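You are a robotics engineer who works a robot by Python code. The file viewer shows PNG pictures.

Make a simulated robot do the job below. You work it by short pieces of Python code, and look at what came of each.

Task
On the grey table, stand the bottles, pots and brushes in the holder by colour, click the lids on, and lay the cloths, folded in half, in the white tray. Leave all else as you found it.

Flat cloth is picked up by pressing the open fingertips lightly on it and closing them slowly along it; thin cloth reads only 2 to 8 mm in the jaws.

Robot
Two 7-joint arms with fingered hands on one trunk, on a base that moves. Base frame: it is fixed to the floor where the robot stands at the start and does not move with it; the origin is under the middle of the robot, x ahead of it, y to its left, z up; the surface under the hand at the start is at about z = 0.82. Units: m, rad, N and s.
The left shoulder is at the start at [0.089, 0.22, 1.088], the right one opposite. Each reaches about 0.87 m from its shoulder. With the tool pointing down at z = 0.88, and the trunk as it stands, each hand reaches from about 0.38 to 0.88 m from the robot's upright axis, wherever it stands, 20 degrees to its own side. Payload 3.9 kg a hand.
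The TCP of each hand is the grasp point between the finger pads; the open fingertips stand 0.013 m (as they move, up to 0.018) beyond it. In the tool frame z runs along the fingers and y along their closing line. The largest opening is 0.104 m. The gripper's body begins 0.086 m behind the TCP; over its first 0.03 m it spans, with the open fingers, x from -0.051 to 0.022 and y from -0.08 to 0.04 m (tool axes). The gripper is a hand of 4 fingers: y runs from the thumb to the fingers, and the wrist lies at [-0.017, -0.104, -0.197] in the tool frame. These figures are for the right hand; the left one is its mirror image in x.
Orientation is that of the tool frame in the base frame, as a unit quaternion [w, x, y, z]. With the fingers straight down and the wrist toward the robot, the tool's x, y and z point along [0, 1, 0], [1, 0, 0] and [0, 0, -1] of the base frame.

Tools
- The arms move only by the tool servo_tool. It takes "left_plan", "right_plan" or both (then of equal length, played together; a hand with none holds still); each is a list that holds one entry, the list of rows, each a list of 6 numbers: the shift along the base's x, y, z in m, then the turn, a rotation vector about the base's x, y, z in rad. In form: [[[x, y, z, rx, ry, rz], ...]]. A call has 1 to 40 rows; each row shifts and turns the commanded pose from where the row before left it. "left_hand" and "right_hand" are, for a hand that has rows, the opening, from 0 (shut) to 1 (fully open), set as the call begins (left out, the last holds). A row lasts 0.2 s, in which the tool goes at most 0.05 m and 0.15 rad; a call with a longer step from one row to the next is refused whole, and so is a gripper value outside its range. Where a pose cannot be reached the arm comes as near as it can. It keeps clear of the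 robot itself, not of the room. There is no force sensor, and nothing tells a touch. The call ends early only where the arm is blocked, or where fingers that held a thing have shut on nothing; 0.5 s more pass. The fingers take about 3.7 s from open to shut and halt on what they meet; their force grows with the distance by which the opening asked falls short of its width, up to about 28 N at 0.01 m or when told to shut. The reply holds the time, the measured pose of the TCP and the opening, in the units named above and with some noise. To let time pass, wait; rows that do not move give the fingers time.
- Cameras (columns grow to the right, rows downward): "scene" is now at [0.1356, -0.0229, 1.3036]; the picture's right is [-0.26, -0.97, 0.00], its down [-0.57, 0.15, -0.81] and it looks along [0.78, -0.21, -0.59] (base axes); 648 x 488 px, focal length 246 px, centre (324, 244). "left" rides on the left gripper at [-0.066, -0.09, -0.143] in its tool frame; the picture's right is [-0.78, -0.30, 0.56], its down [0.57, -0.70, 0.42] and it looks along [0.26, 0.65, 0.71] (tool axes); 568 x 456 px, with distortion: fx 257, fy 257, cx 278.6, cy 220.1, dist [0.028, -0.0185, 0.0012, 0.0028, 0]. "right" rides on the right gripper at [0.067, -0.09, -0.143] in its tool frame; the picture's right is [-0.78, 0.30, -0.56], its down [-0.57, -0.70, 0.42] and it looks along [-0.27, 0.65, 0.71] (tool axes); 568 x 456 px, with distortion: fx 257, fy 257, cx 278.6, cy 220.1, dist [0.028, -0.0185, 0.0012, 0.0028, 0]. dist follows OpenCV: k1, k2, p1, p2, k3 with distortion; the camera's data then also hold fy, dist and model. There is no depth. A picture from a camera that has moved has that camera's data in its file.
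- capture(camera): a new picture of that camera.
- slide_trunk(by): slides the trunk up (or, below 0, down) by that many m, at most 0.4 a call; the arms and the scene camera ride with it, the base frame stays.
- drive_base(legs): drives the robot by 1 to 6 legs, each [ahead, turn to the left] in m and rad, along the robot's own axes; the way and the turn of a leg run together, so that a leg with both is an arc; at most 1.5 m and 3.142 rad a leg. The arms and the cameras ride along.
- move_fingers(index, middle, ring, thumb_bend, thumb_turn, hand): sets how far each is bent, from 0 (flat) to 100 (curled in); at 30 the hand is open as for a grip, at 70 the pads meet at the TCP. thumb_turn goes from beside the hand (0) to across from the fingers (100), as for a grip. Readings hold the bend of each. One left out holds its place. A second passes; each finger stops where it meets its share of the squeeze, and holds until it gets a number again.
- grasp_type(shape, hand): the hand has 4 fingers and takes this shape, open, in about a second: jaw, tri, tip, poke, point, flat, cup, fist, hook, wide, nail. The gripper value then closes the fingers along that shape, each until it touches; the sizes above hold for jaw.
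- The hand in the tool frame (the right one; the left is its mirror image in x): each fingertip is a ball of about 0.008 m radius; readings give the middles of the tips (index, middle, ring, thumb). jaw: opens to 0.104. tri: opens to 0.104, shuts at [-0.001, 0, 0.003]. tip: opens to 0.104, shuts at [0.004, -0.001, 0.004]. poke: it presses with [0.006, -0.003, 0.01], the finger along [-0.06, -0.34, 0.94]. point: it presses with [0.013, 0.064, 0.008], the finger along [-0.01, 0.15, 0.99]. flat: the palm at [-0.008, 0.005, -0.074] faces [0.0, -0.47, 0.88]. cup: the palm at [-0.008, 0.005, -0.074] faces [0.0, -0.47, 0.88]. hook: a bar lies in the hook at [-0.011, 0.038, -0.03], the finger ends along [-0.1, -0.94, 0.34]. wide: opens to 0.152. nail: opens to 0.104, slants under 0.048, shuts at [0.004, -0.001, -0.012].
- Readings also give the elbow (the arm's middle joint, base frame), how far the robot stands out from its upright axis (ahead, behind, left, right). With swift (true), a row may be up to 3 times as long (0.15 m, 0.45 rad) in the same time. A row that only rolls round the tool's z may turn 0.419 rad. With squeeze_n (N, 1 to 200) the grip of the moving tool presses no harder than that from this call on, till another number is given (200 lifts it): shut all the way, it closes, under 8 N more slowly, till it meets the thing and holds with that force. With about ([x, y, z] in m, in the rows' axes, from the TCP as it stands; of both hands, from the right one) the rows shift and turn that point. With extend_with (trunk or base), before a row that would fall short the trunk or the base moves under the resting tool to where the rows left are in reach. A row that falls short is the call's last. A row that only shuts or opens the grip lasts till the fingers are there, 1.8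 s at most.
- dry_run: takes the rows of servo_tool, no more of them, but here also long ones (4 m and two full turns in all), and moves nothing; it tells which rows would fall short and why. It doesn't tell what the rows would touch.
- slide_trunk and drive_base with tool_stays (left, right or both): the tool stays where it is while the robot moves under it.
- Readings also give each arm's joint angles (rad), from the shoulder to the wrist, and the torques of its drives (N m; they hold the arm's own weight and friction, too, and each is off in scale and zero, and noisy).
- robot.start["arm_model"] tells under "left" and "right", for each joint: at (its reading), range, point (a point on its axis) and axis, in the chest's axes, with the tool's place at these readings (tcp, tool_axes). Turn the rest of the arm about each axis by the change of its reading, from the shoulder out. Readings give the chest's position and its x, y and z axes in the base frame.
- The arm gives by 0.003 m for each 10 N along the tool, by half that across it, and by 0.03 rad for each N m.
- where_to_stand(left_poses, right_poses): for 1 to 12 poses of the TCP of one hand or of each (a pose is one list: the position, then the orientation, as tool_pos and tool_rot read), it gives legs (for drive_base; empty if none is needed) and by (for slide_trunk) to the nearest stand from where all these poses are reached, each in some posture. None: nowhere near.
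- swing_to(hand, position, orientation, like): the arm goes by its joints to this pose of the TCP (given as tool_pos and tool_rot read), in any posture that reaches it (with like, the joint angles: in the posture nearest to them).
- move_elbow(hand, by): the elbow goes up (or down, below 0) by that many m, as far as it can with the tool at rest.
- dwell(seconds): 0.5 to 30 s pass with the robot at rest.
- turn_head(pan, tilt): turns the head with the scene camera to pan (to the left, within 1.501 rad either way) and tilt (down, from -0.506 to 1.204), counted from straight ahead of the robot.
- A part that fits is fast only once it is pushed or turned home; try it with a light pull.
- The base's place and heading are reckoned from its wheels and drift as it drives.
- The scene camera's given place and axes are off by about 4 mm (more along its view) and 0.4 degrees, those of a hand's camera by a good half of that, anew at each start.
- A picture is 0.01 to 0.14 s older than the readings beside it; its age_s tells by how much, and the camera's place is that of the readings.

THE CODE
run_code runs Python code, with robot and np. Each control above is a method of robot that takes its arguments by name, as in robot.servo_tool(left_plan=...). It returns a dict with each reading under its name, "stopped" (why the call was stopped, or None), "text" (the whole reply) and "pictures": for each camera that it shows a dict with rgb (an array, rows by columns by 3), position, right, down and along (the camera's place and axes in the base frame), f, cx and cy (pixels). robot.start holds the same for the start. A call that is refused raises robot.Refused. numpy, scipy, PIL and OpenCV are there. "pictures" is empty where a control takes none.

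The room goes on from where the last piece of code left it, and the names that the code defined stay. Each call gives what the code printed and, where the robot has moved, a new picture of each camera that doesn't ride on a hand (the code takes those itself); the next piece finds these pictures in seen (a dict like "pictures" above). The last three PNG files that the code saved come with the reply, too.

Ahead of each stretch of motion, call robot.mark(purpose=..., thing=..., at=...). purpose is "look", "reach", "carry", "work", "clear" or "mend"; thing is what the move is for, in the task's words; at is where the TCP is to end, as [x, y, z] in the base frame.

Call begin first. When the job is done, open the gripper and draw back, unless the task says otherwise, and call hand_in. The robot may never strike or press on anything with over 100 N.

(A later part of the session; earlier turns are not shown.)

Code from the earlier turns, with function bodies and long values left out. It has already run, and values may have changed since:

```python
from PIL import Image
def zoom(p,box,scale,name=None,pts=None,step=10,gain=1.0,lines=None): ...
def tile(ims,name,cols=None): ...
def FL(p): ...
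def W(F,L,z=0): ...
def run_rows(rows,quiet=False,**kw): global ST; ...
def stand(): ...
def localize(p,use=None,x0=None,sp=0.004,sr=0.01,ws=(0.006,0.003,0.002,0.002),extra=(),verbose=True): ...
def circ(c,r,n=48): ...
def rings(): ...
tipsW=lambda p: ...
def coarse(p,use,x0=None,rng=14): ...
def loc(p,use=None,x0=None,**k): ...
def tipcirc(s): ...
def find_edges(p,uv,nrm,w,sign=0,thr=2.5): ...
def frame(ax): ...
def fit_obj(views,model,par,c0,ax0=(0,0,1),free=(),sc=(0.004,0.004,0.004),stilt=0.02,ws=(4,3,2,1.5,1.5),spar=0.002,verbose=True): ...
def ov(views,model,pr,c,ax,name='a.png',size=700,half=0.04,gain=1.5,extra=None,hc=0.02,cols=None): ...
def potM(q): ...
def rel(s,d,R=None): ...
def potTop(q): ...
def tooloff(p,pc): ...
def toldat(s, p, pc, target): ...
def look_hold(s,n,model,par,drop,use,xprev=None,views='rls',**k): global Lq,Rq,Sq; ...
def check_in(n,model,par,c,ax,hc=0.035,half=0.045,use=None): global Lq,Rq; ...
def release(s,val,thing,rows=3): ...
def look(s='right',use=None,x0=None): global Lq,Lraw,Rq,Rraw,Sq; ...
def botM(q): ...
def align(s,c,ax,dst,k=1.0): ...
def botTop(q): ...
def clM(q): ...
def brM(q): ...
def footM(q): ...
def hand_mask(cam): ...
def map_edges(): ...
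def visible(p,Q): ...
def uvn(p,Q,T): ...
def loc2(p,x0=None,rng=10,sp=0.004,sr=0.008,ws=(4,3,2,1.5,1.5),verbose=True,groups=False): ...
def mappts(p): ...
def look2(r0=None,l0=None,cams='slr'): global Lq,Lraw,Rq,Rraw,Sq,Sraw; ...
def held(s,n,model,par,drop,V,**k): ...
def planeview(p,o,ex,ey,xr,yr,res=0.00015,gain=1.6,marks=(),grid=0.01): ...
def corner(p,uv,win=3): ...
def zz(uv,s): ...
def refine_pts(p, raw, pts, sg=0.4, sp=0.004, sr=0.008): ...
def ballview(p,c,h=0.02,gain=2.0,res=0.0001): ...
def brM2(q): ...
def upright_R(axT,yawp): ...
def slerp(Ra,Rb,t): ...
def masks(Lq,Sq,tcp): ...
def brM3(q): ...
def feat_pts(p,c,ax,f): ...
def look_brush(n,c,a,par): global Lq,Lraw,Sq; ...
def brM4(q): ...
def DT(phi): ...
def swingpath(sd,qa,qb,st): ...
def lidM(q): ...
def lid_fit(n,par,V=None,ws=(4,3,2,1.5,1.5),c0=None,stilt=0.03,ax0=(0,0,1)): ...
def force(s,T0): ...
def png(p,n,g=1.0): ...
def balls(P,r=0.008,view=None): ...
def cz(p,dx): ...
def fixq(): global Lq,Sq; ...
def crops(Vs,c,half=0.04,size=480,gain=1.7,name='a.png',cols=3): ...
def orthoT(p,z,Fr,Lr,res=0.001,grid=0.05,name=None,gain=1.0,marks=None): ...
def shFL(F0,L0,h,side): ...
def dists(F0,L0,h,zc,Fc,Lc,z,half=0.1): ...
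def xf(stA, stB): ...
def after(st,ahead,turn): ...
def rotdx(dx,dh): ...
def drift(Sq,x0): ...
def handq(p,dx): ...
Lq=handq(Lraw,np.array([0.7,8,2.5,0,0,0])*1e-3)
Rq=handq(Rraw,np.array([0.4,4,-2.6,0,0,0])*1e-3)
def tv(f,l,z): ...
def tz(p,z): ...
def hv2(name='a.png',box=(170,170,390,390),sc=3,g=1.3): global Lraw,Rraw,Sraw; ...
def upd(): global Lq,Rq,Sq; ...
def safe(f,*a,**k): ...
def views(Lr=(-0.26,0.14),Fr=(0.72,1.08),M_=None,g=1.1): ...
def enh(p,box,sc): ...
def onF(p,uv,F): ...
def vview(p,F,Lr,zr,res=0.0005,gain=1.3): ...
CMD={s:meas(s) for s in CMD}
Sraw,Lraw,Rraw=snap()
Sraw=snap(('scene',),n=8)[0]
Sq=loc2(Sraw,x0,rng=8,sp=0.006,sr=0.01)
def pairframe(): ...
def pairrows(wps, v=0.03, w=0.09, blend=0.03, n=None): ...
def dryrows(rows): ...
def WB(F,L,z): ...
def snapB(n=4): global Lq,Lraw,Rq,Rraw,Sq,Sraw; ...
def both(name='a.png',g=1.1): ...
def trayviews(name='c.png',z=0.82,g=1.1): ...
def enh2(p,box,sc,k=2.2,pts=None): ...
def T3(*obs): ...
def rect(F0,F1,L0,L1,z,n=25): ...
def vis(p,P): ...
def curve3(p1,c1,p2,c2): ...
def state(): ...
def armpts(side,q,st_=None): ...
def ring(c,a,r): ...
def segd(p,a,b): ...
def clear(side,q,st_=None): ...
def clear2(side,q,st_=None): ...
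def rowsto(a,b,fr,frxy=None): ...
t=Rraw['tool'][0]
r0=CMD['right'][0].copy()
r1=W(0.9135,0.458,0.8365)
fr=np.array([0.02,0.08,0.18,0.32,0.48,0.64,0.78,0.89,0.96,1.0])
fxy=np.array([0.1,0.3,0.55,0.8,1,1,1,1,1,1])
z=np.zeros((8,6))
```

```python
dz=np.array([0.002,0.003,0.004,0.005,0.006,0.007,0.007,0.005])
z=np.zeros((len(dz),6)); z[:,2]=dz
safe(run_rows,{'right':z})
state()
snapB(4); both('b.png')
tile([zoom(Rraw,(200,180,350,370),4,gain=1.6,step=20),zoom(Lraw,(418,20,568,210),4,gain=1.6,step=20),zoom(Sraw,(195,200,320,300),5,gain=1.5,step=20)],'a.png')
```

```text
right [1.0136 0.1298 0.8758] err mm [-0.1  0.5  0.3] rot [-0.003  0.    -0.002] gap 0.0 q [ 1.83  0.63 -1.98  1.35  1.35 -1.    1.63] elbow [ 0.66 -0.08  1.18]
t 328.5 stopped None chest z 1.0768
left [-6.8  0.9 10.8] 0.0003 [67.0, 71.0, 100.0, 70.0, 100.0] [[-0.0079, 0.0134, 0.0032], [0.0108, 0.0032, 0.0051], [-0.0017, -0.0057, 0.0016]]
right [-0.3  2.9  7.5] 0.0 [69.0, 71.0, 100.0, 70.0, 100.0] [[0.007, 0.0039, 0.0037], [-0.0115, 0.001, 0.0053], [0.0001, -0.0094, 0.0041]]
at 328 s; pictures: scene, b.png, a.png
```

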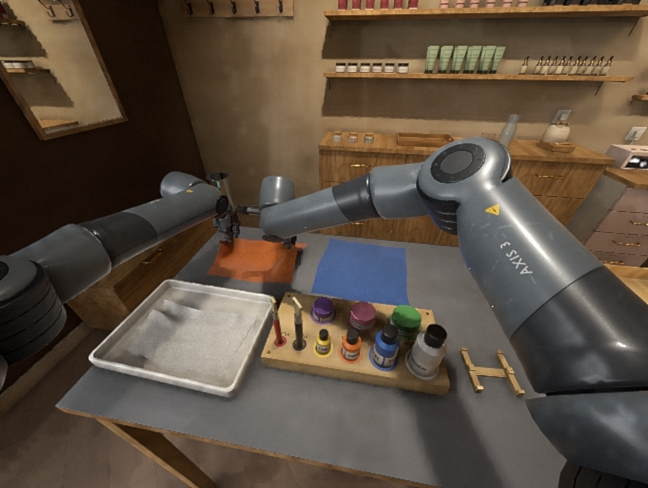

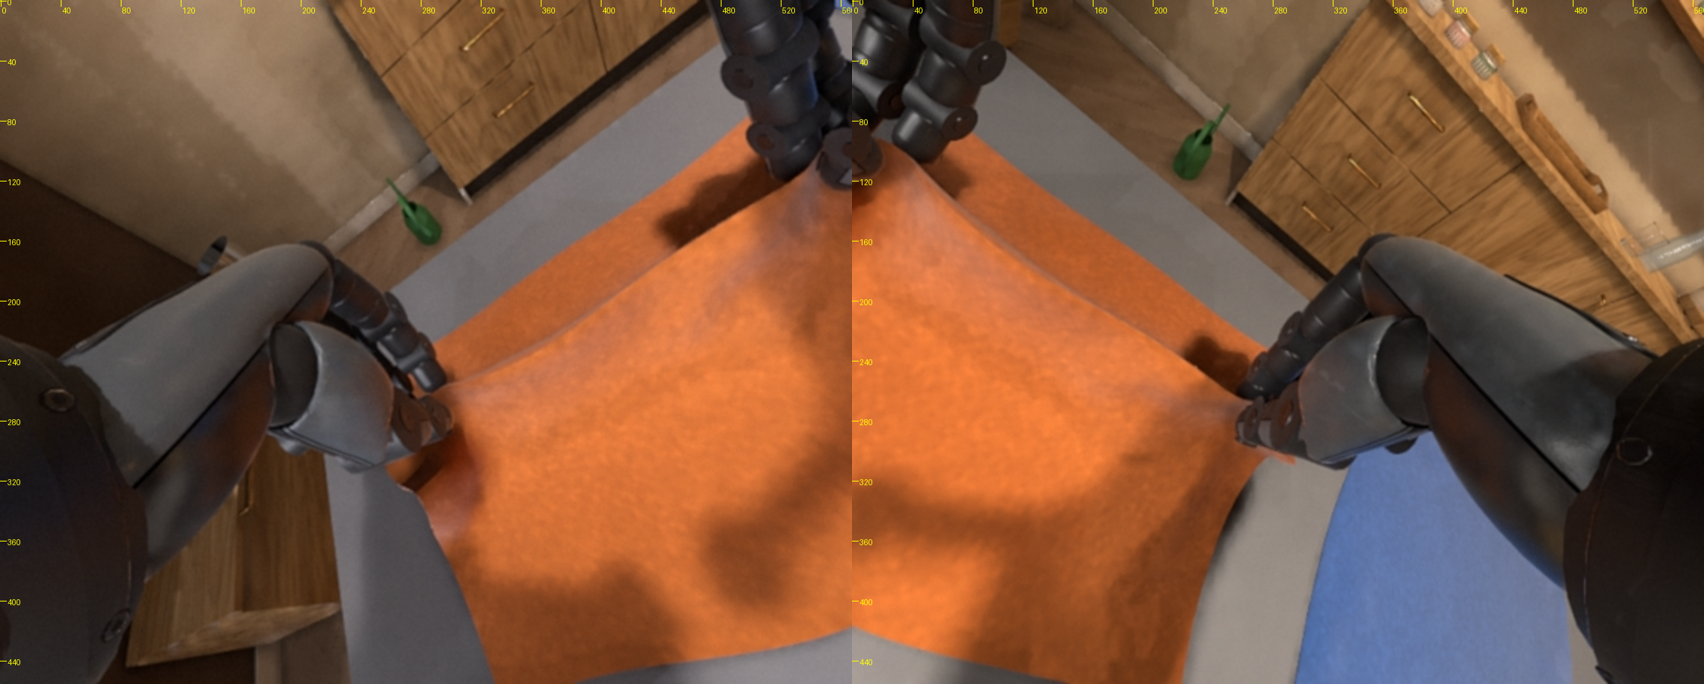

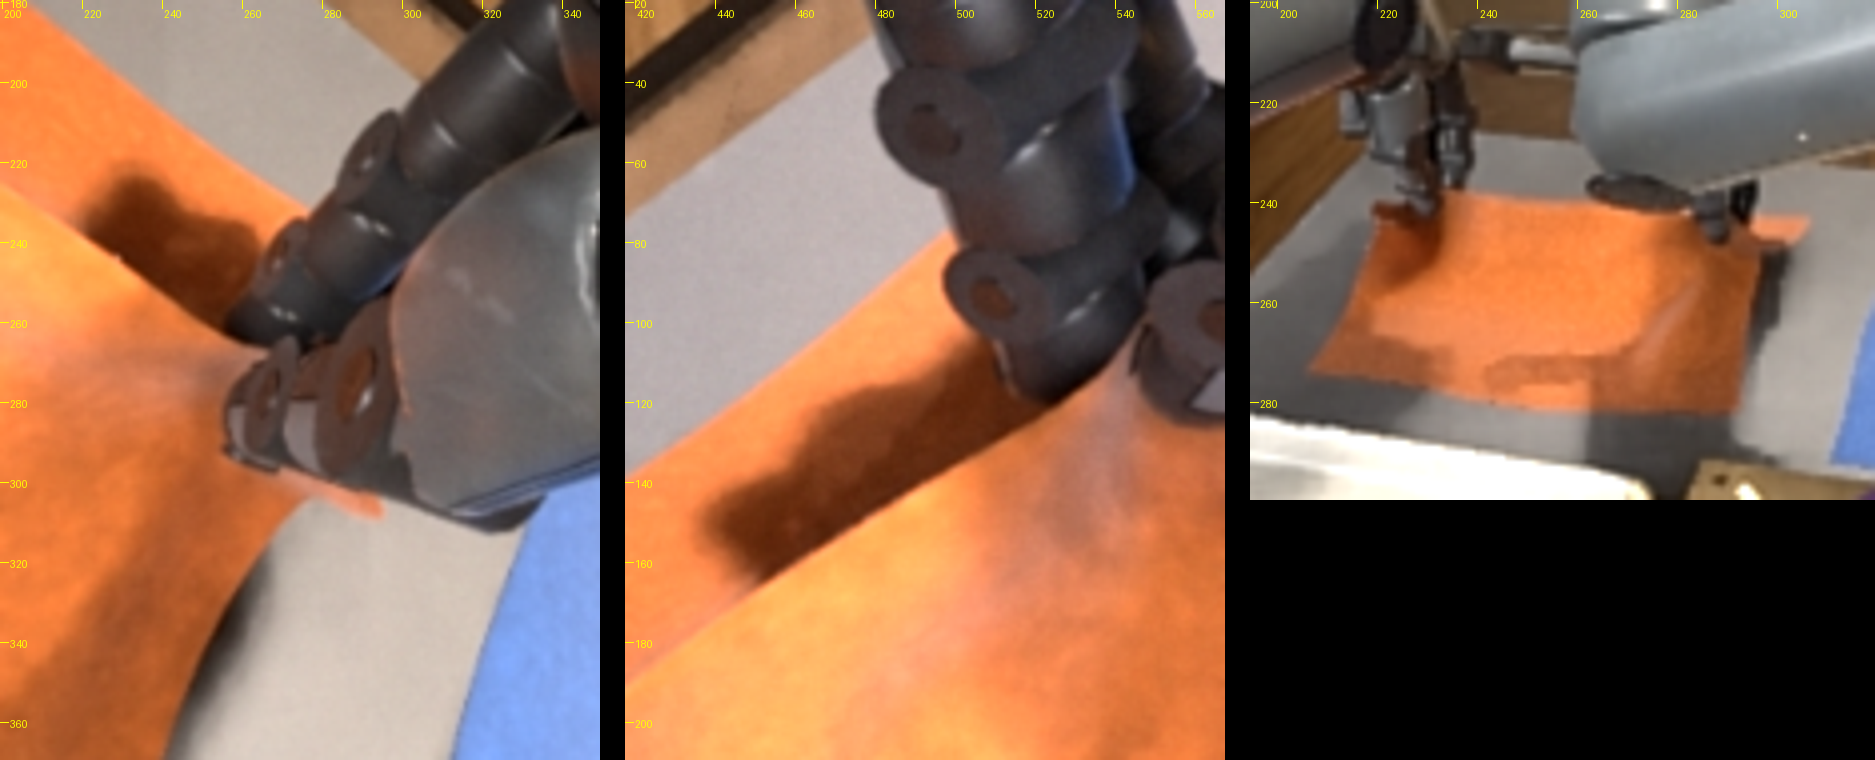

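```python
m,y=pairframe(); print(FL(m),m[2],y)
robot.mark(purpose="carry",thing="orange cloth",at=W(0.875,0.555,0.99).tolist())
rows=pairrows([(W(0.905,0.546,0.92),y),(W(0.875,0.555,0.99),y)],v=0.013)
dryrows(rows)
safe(run_rows,rows)
state()
snapB(4); both('b.png')
tile([zoom(Sraw,(170,150,340,320),5,gain=1.4,step=20)],'a.png')
```

```text
[0.90925 0.546  ] 0.8729 2.7649773259450643
12 rows: every row is in reach
left fingertips at the last pose, as now bent (base frame): [[1.045, 0.307, 0.985], [1.042, 0.328, 0.983], [1.04, 0.349, 1.052], [1.029, 0.32, 0.985]]
right fingertips at the last pose, as now bent (base frame): [[0.991, 0.155, 0.989], [0.983, 0.139, 0.988], [0.972, 0.122, 1.057], [0.975, 0.153, 0.989]]
left [1.0355 0.3187 0.9877] err mm [0.8 0.7 0.3] rot [0.002 0.001 0.002] gap 0.0003 q [ 1.7   0.75 -1.48  1.09  1.63 -0.96  0.36] elbow [0.61 0.48 1.16]
right [0.9853 0.1498 0.9929] err mm [1.  0.7 0.3] rot [-0.001  0.002 -0.004] gap 0.0 q [ 2.03  0.7  -1.89  1.43  1.5  -1.17  1.55] elbow [ 0.64 -0.08  1.24]
t 331.3 stopped None chest z 1.0764
left [-0.9  0.5  6.9] 0.0003 [67.0, 71.0, 100.0, 70.0, 100.0] [[-0.0079, 0.0134, 0.0032], [0.0108, 0.0032, 0.0051], [-0.0017, -0.0057, 0.0016]]
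right [0.3 3.9 7.2] 0.0 [69.0, 71.0, 100.0, 70.0, 100.0] [[0.007, 0.0039, 0.0037], [-0.0115, 0.001, 0.0053], [0.0001, -0.0094, 0.0041]]
at 332 s; pictures: scene, b.png, a.png
```

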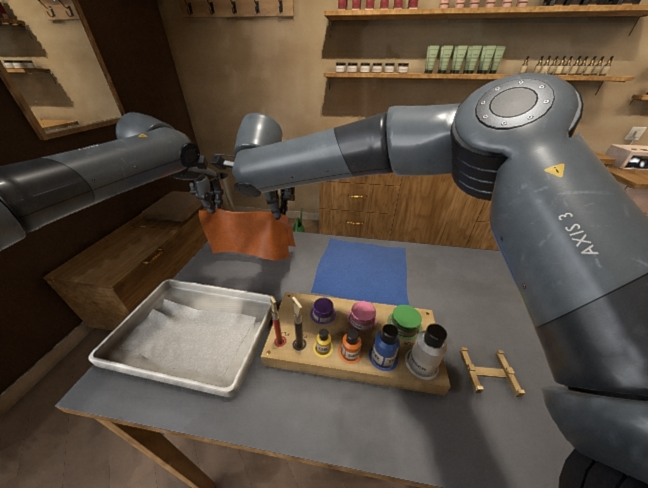

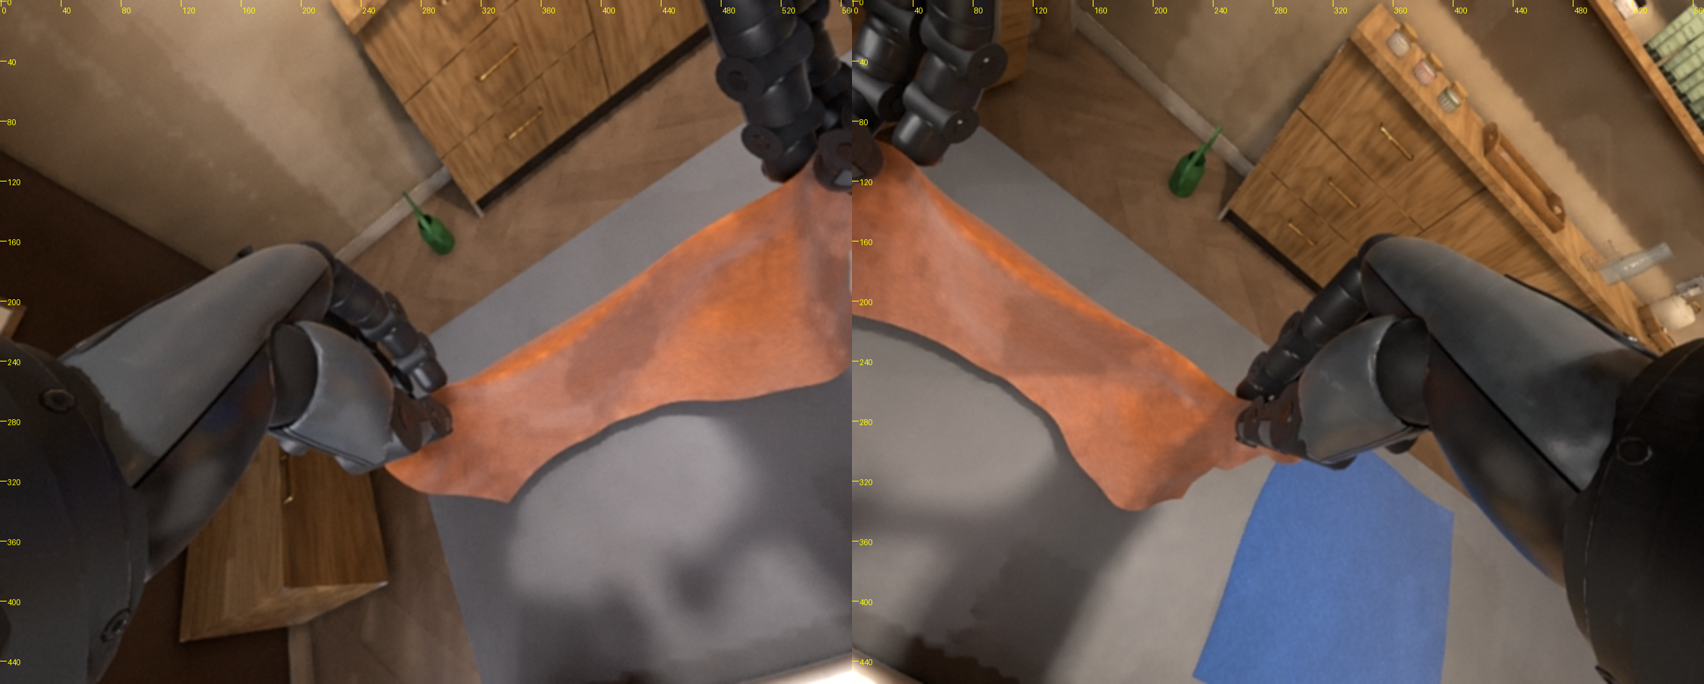

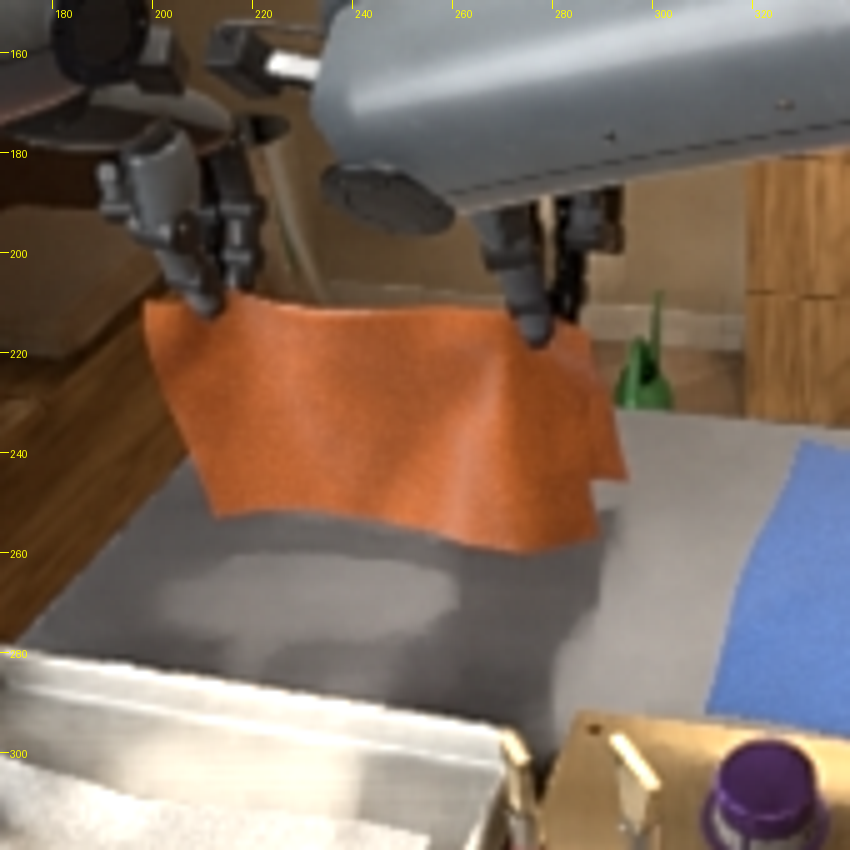

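```python
m,y=pairframe(); print(FL(m),m[2],y)
for F in (0.875,0.88):
    print([onF(Sq,uv,F).tolist() for uv in ((198.5,210),(287,215),(212.5,253),(289,257),(295,245),(211,211),(277,217))])
print('near-left corner',T3((Sq,(212.5,253)),(Lq,(340,335))))
print('near-right corner',T3((Sq,(289,257)),(Rq,(222,331))))
print(FL(CMD['left'][0]),FL(CMD['right'][0]))
ims=[orthoT(Sq,z,(0.47,0.80),(0.40,0.80),0.0006,gain=1.0) for z in (0.822,0.84)]
tile(ims,'a.png')
```

```text
[0.875 0.555] 0.99 2.7649773259450665
[[0.875, 0.692, 0.9732], [0.875, 0.4463, 0.9828], [0.875, 0.6922, 0.8254], [0.875, 0.4511, 0.8434], [0.875, 0.4307, 0.8893], [0.875, 0.656, 0.9737], [0.875, 0.4736, 0.9741]]
[[0.88, 0.696, 0.9701], [0.88, 0.4479, 0.9798], [0.88, 0.6961, 0.8209], [0.88, 0.4528, 0.8391], [0.88, 0.4322, 0.8854], [0.88, 0.6596, 0.9706], [0.88, 0.4754, 0.971]]
near-left corner [0.8589 0.6795 0.8398 0.    ]
near-right corner [0.8692 0.446  0.8516 0.0035]
[0.87075 0.643  ] [0.87925 0.467  ]
at 332 s; pictures: a.png
```

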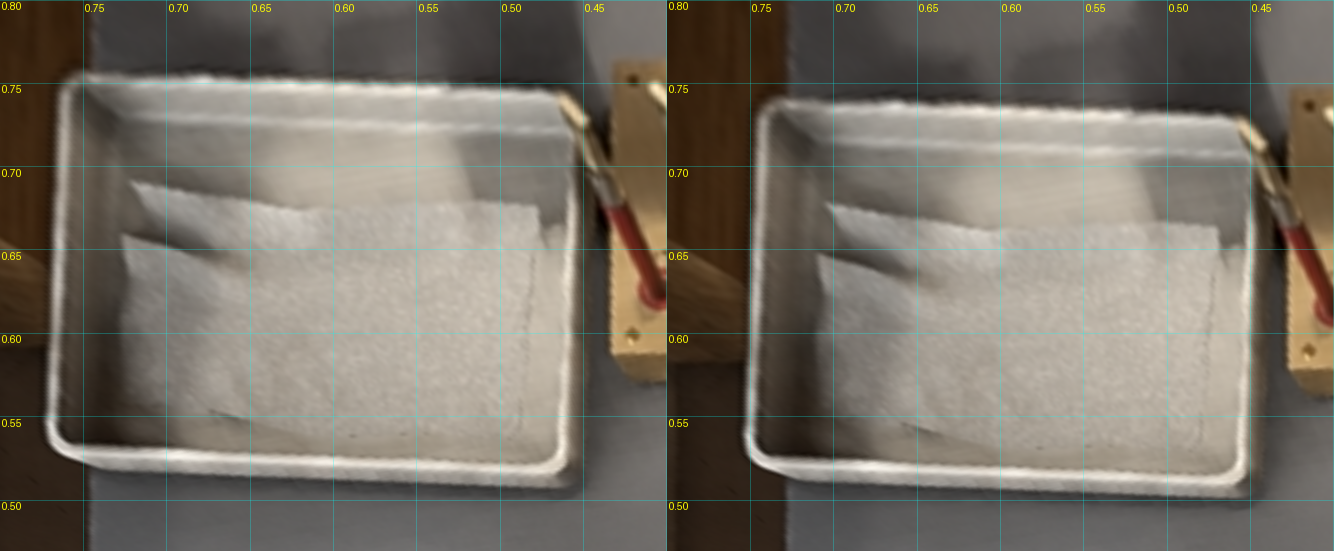

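```python
robot.mark(purpose="carry",thing="orange cloth",at=W(0.572,0.591,0.85).tolist())
rows=pairrows([(W(0.785,0.583,0.985),-1.0),(W(0.742,0.585,0.93),-2.0),(W(0.665,0.588,0.89),-2.0),(W(0.605,0.590,0.866),-2.0)],v=0.02)
dryrows(rows)
safe(run_rows,rows)
state()
snapB(4); both('b.png'); trayviews('a.png',z=0.826)
```

```text
18 rows: every row is in reach
left fingertips at the last pose, as now bent (base frame): [[0.808, 0.427, 0.861], [0.807, 0.447, 0.859], [0.807, 0.468, 0.928], [0.793, 0.44, 0.861]]
right fingertips at the last pose, as now bent (base frame): [[0.741, 0.28, 0.865], [0.732, 0.264, 0.864], [0.72, 0.248, 0.933], [0.725, 0.278, 0.865]]
left [0.7992 0.439  0.8639] err mm [0.7 0.9 0.5] rot [-0.003  0.001  0.002] gap 0.0003 q [ 1.38  1.67 -1.58  2.23  1.25 -0.63  0.6 ] elbow [0.41 0.65 1.16]
right [0.7346 0.2745 0.869 ] err mm [0.3 0.5 0.4] rot [-0.001  0.002  0.006] gap 0.0 q [ 2.13  0.44 -1.86  2.02  1.44 -1.34  2.44] elbow [ 0.62 -0.    1.25]
t 336.1 stopped None chest z 1.0764
left [ 3.2  0.2 -4.3] 0.0003 [67.0, 71.0, 100.0, 70.0, 100.0] [[-0.0079, 0.0134, 0.0032], [0.0108, 0.0032, 0.0051], [-0.0017, -0.0057, 0.0016]]
right [-0.4 -0.5  2.1] 0.0 [69.0, 71.0, 100.0, 70.0, 100.0] [[0.007, 0.0039, 0.0037], [-0.0115, 0.001, 0.0053], [0.0001, -0.0094, 0.0041]]
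at 336 s; pictures: scene, b.png, a.png
```

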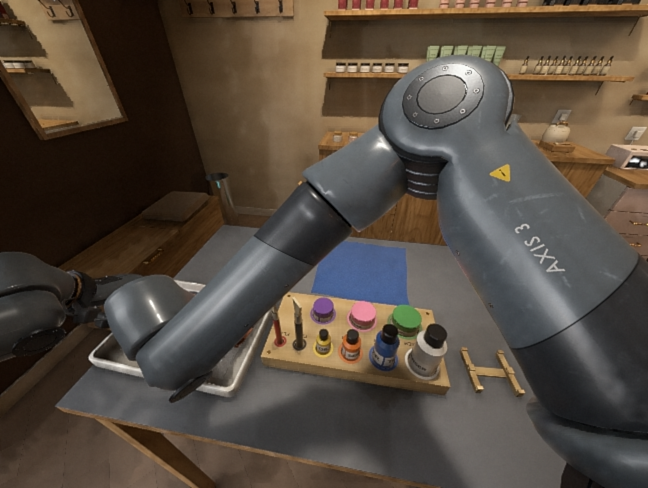

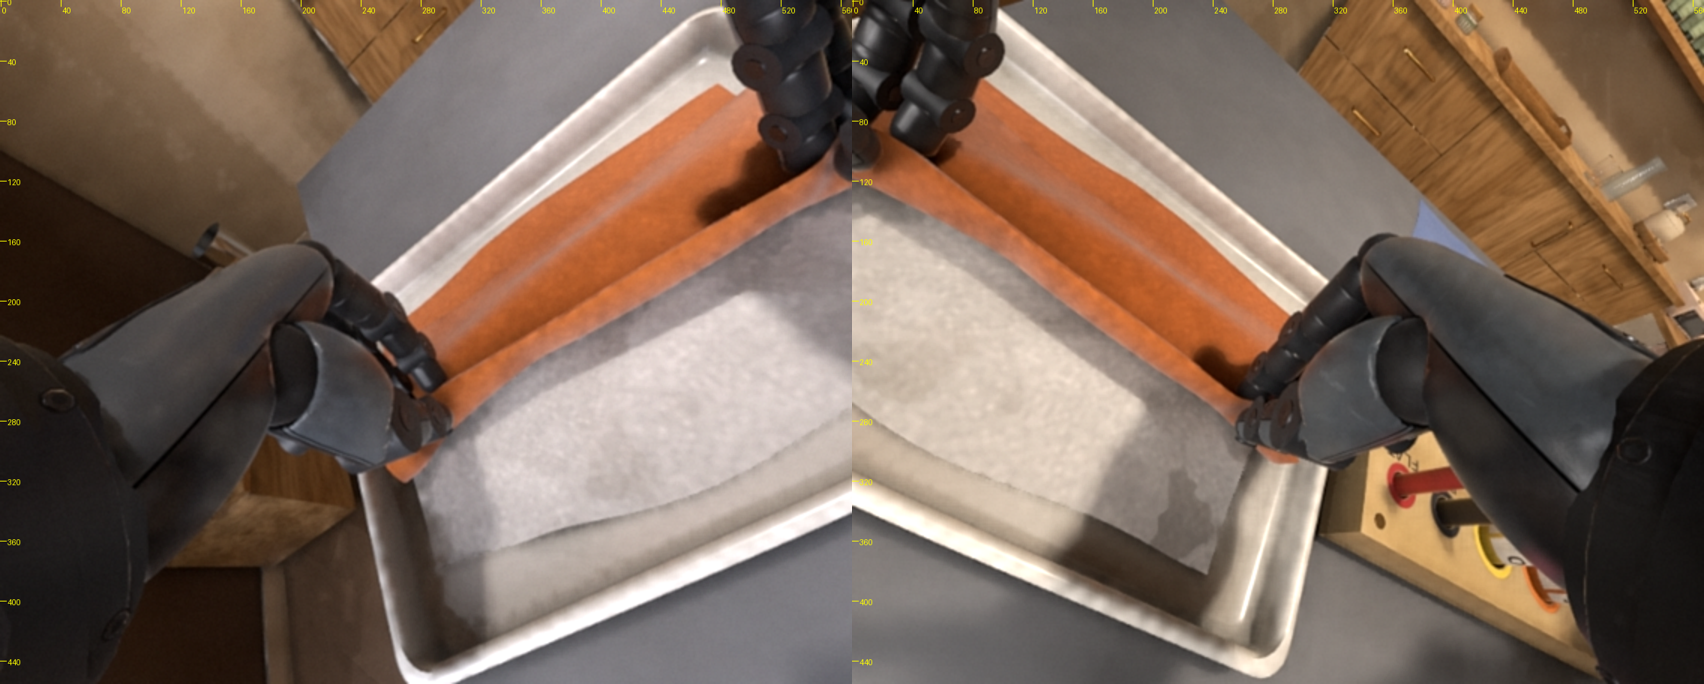

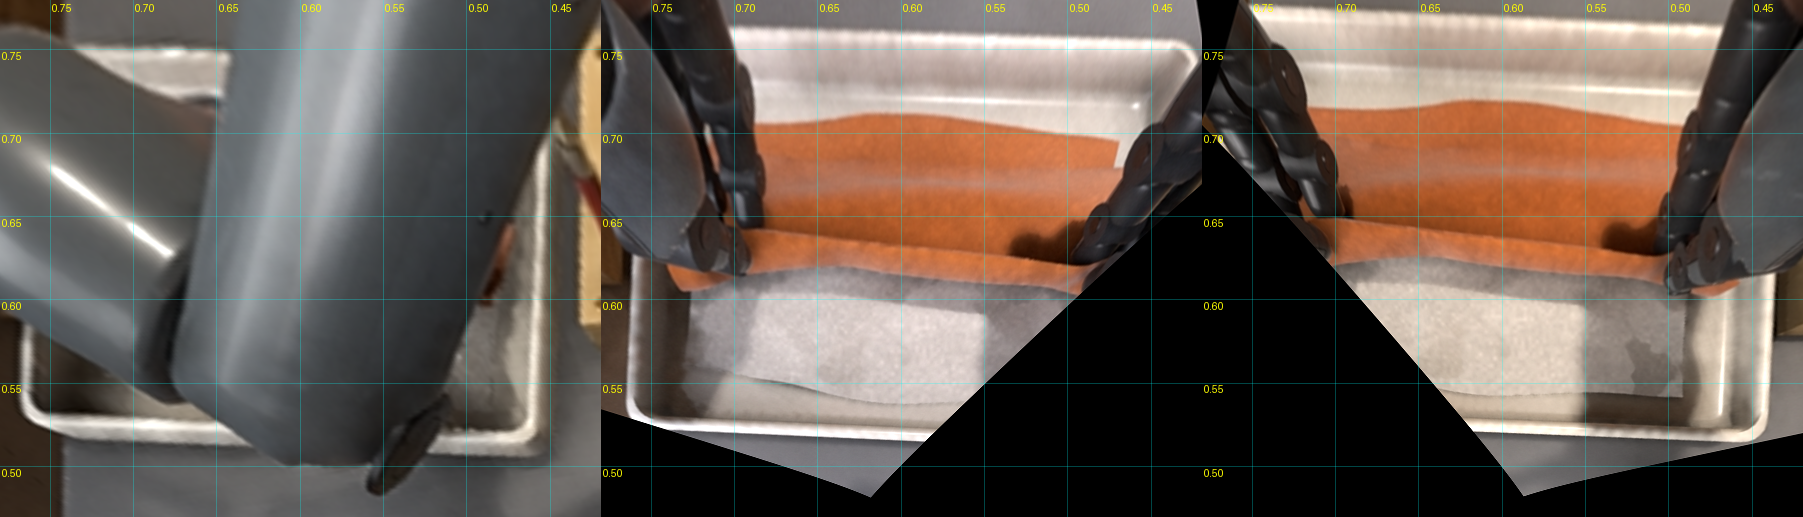

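```python
rows=pairrows([(W(0.583,0.592,0.858),-2.0),(W(0.572,0.592,0.850),-2.0)],v=0.009,blend=0.008)
safe(run_rows,rows)
state()
snapB(4); both('b.png'); trayviews('a.png',z=0.826)
```

```text
left [0.7681 0.4517 0.848 ] err mm [0.1 0.7 0.6] rot [ 0.001 -0.002  0.002] gap 0.0003 q [ 1.32  1.76 -1.6   2.32  1.17 -0.58  0.62] elbow [0.38 0.66 1.16]
right [0.7035 0.2879 0.8534] err mm [-0.3  1.   0.8] rot [-0.001  0.002  0.006] gap 0.0 q [ 2.12  0.37 -1.83  2.04  1.44 -1.36  2.53] elbow [0.62 0.02 1.24]
t 337.8 stopped None chest z 1.0764
left [ 2.4 -0.2 -7.8] 0.0003 [67.0, 71.0, 100.0, 70.0, 100.0] [[-0.0079, 0.0134, 0.0032], [0.0108, 0.0032, 0.0051], [-0.0017, -0.0057, 0.0016]]
right [ 0.   0.1 -0.1] 0.0 [69.0, 71.0, 100.0, 70.0, 100.0] [[0.007, 0.0039, 0.0037], [-0.0115, 0.001, 0.0053], [0.0001, -0.0094, 0.0041]]
at 338 s; pictures: scene, b.png, a.png
```

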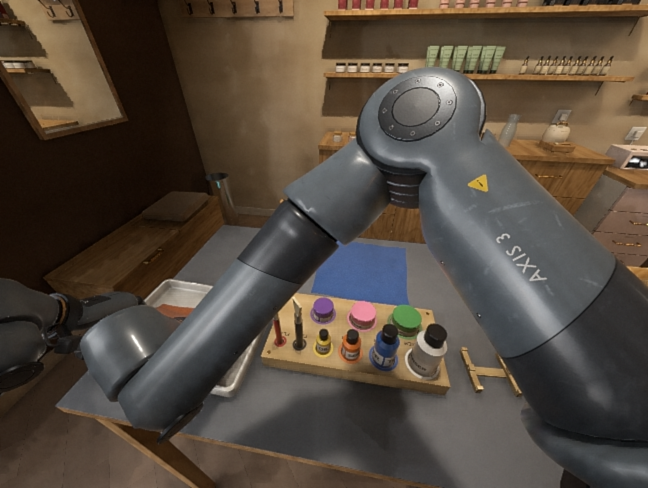

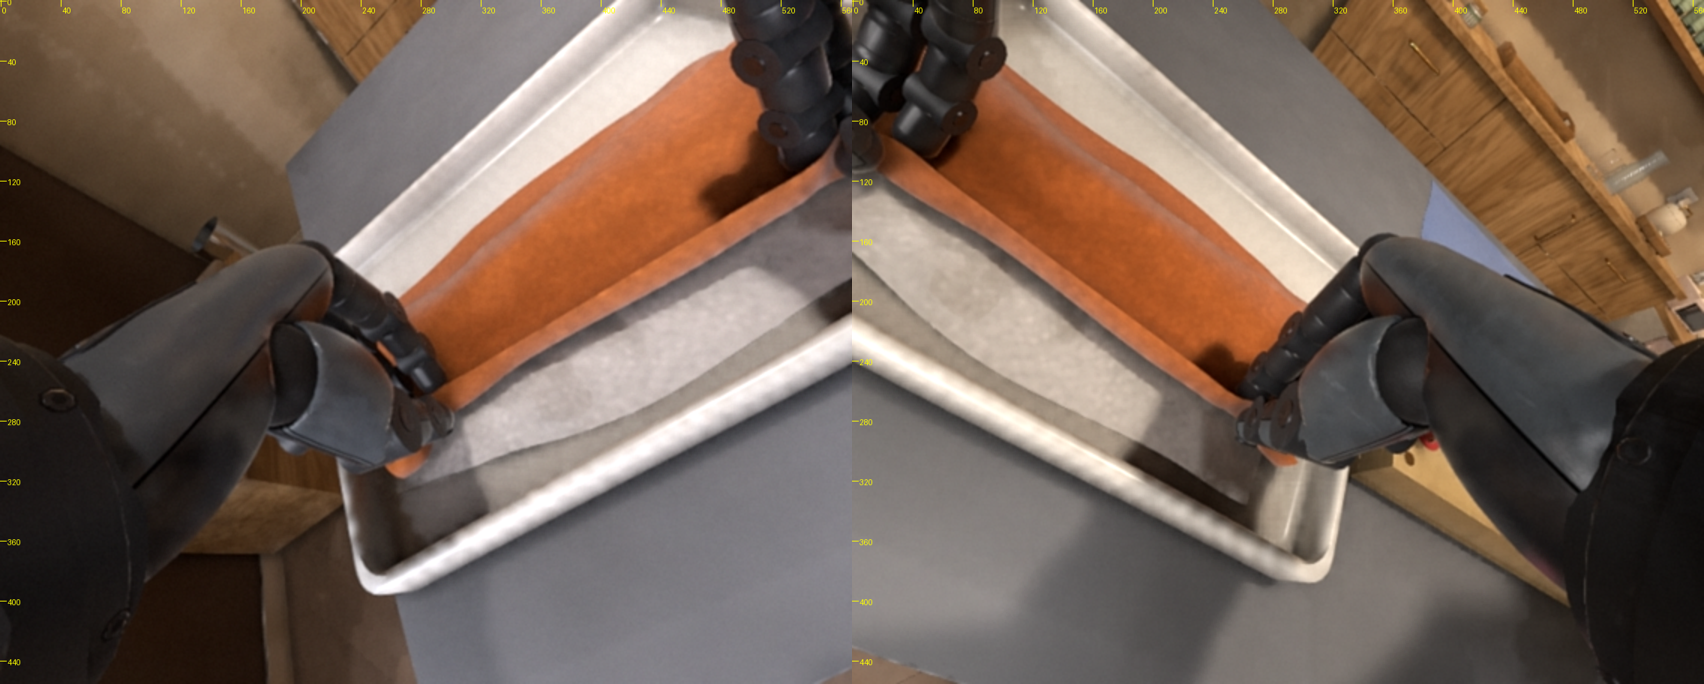

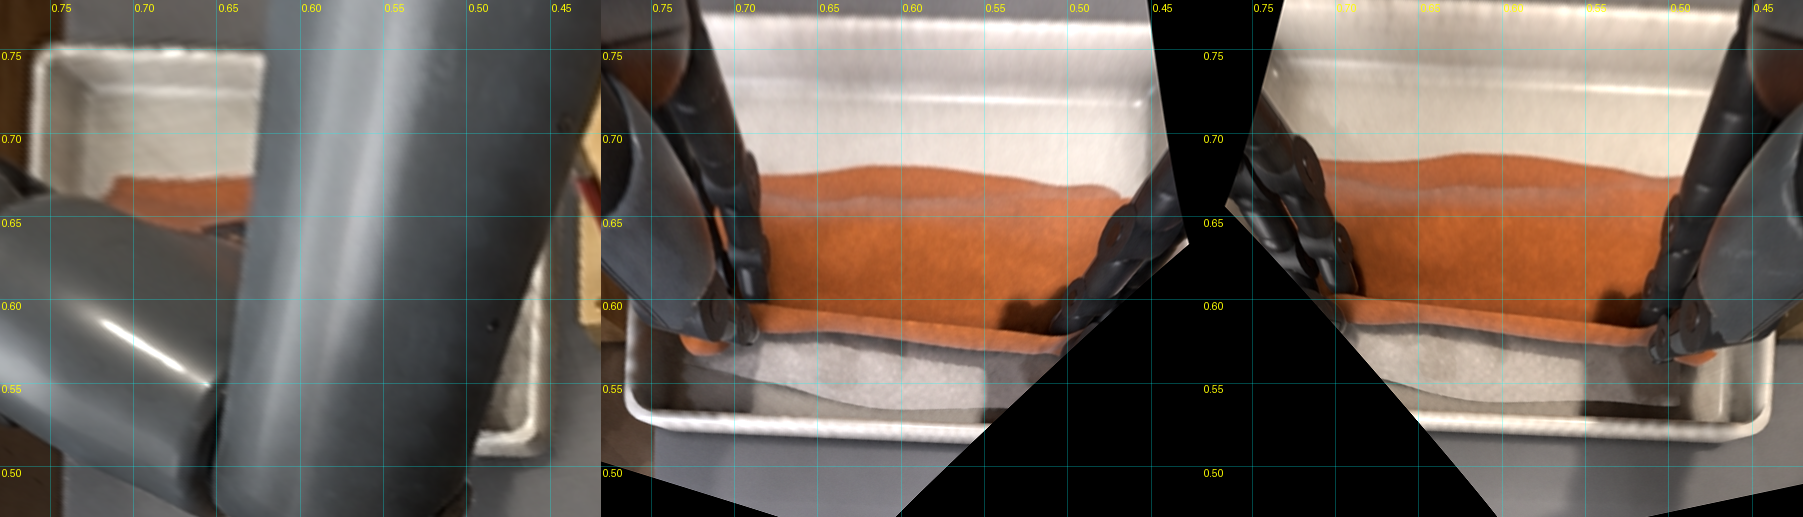

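```python
robot.mark(purpose="clear",thing="orange cloth",at=W(0.565,0.592,0.857).tolist())
z=np.zeros((5,6))
z[2:,:3]=tv(-0.002,0,0.0015)
safe(run_rows,{'left':z,'right':z},left_hand=0.2,right_hand=0.2)
state()
snapB(4); both('b.png'); trayviews('a.png',z=0.826)
```

```text
left [0.7626 0.4546 0.8524] err mm [0.3 1.7 0.5] rot [ 0.003 -0.001  0.002] gap 0.0211 q [ 1.32  1.79 -1.6   2.34  1.19 -0.58  0.6 ] elbow [0.37 0.66 1.16]
right [0.6979 0.2893 0.8579] err mm [-0.3  0.5  0.8] rot [-0.001  0.002  0.005] gap 0.0205 q [ 2.13  0.37 -1.82  2.05  1.45 -1.38  2.54] elbow [0.62 0.02 1.24]
t 339.9 stopped None chest z 1.0764
left [ 2.1 -1.1 -7.5] 0.0211 [62.0, 62.0, 95.0, 62.0, 100.0] [[-0.0074, 0.0181, 0.0039], [0.011, 0.018, 0.0032], [0.0, -0.0205, 0.0033]]
right [-0.4  0.3  0.8] 0.0205 [62.0, 62.0, 95.0, 62.0, 100.0] [[0.0077, 0.0178, 0.004], [-0.0117, 0.0177, 0.0033], [-0.0004, -0.0191, 0.0031]]
at 340 s; pictures: scene, b.png, a.png
```

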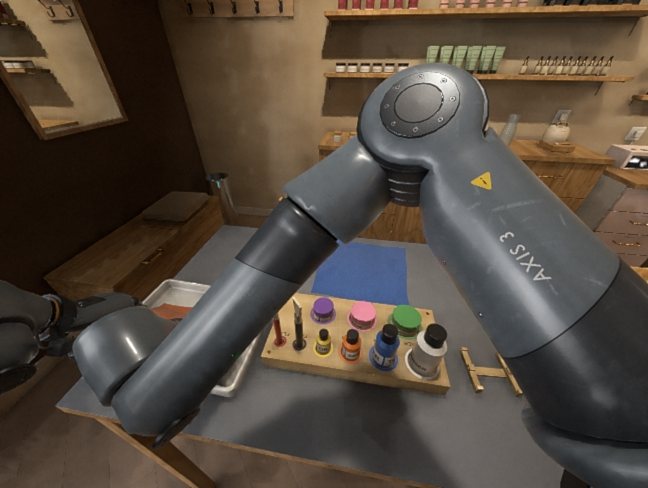

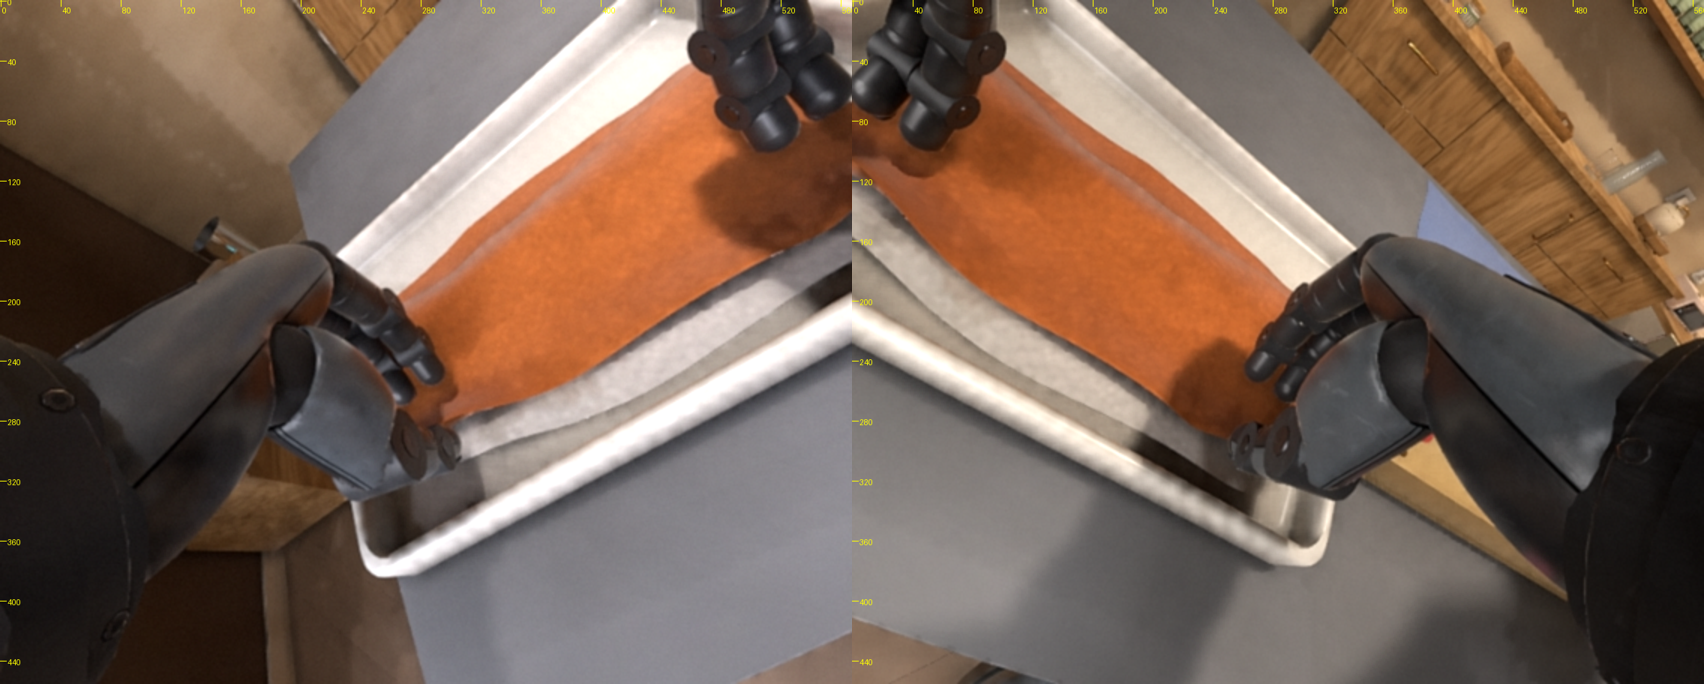

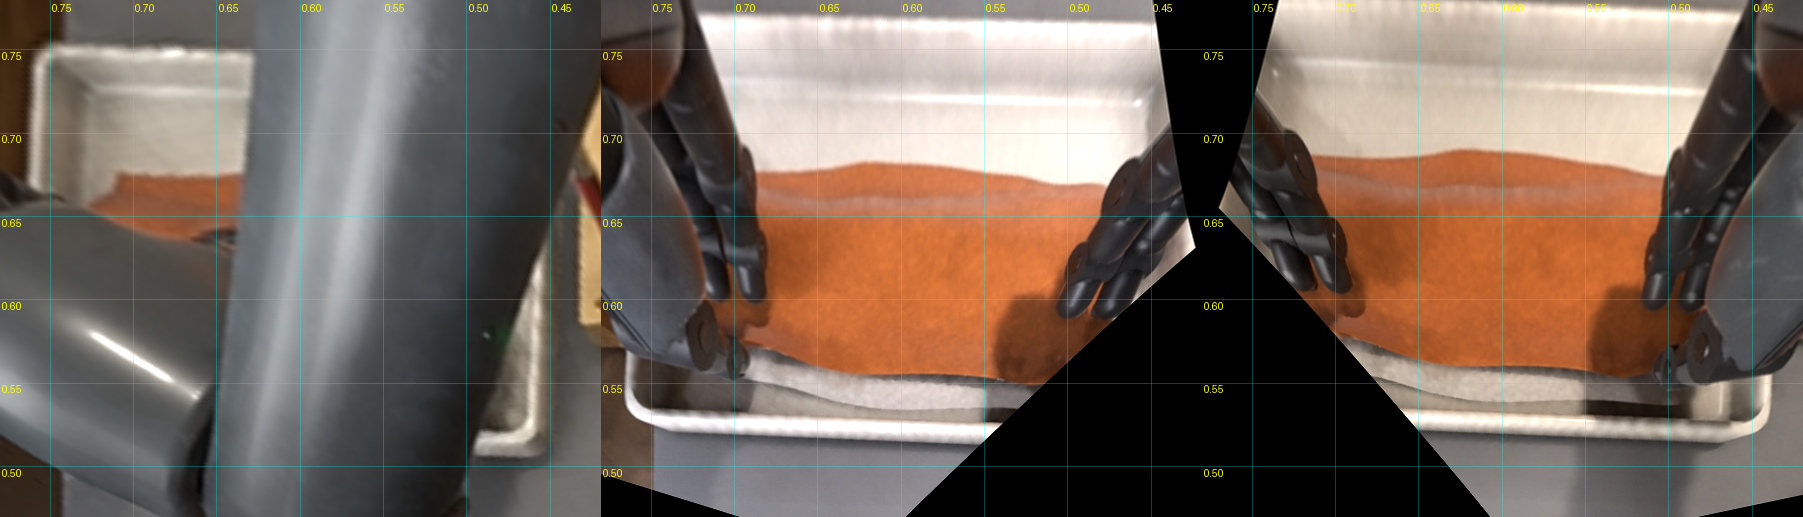

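```python
robot.mark(purpose="clear",thing="orange cloth",at=W(0.585,0.592,0.96).tolist())
rows=pairrows([(W(0.560,0.592,0.873),-2.0),(W(0.562,0.592,0.90),-2.0),(W(0.585,0.592,0.96),-2.0)],v=0.02,blend=0.01)
safe(run_rows,rows)
snapB(4); both('b.png'); trayviews('a.png',z=0.828)
```

```text
left [0.7808 0.4475 0.9575] err mm [0.5 0.9 0.1] rot [ 0.004 -0.002  0.004] gap 0.0211 q [ 1.5   1.8  -1.42  2.29  1.57 -0.82  0.44] elbow [0.37 0.65 1.18]
right [0.7161 0.2836 0.9632] err mm [0.  1.1 0.6] rot [-0.001  0.002  0.005] gap 0.0205 q [ 2.22  0.54 -1.68  2.03  1.61 -1.48  2.33] elbow [ 0.6  -0.02  1.29]
t 341.9 stopped None chest z 1.0763
at 342 s; pictures: scene, b.png, a.png
```

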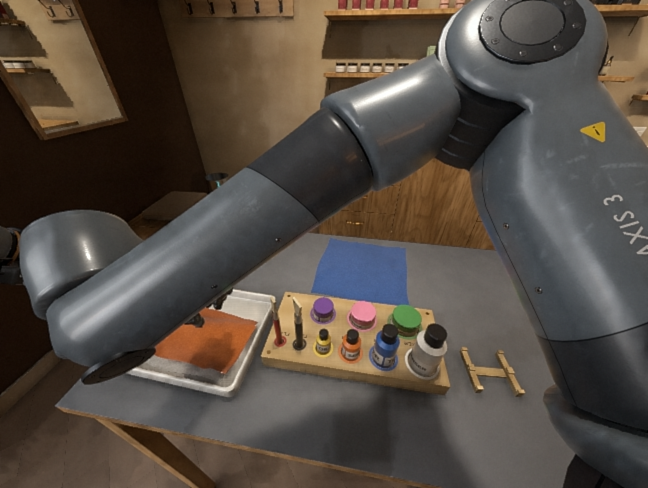

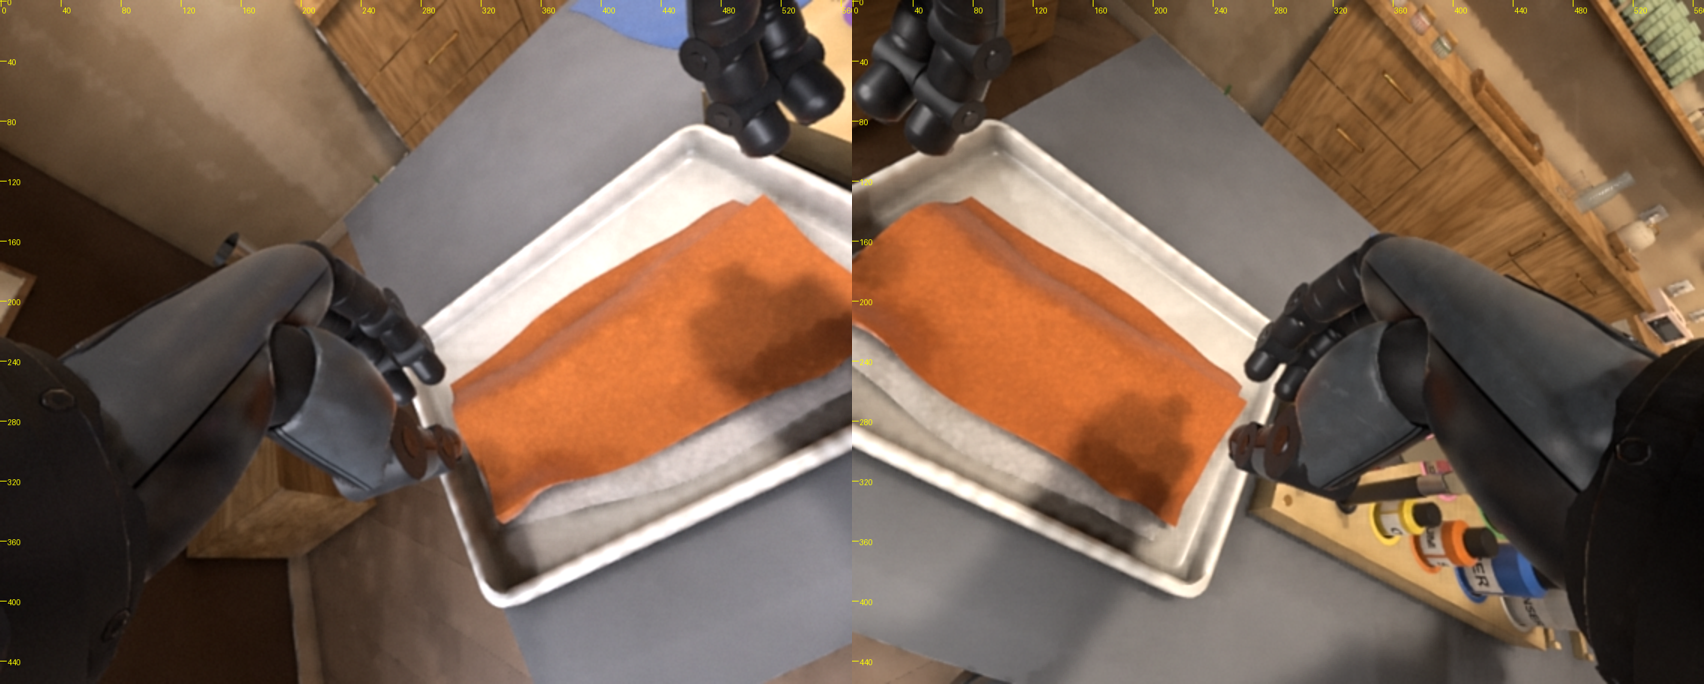

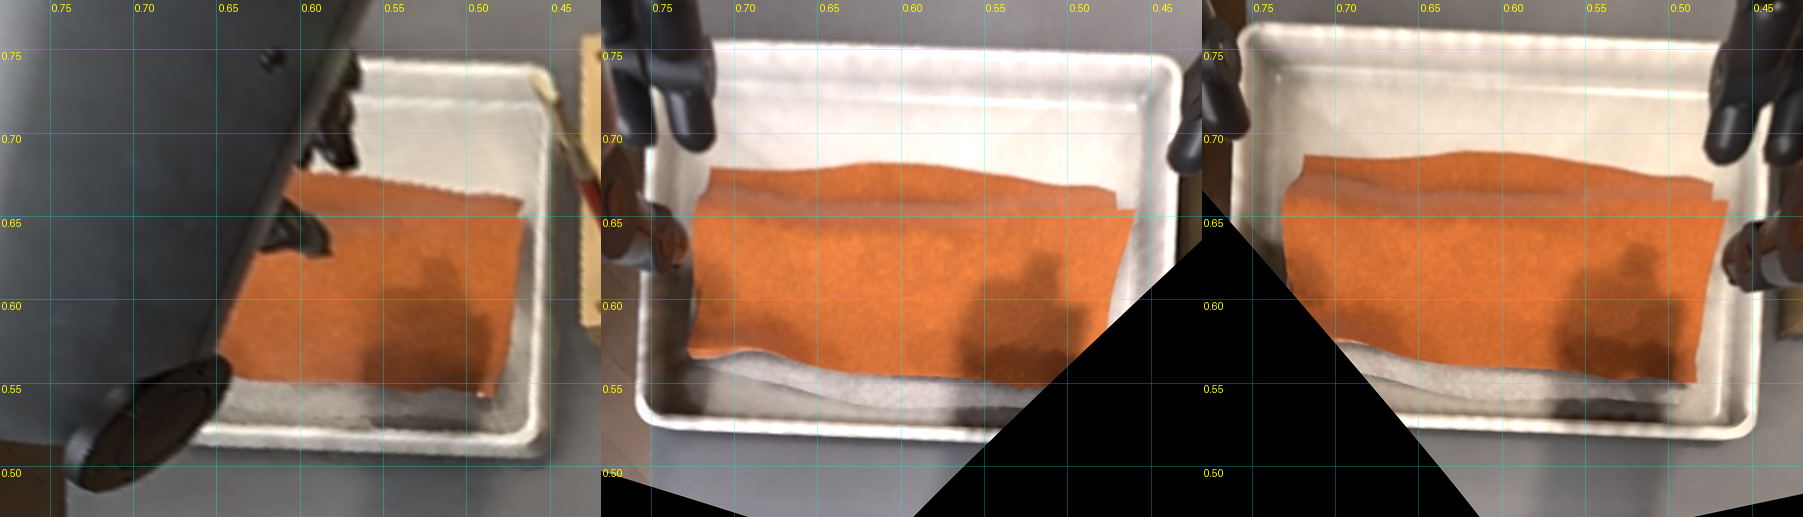

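```python
snapB(10)
ims=[orthoT(v,0.826,(0.50,0.75),(0.44,0.76),0.00035,gain=1.0) for v in (Lq,Rq)]
tile(ims,'a.png')
def stretch(I,lo,hi):
    a=np.asarray(I).astype(float); return Image.fromarray(np.clip((a-lo)/(hi-lo)*255,0,255).astype(np.uint8))
tile([stretch(i,130,235) for i in ims],'b.png')
tile([zoom(Sraw,(120,280,290,400),8,gain=1.2,step=20)],'c.png')
```

```text
at 342 s; pictures: a.png, b.png, c.png
```

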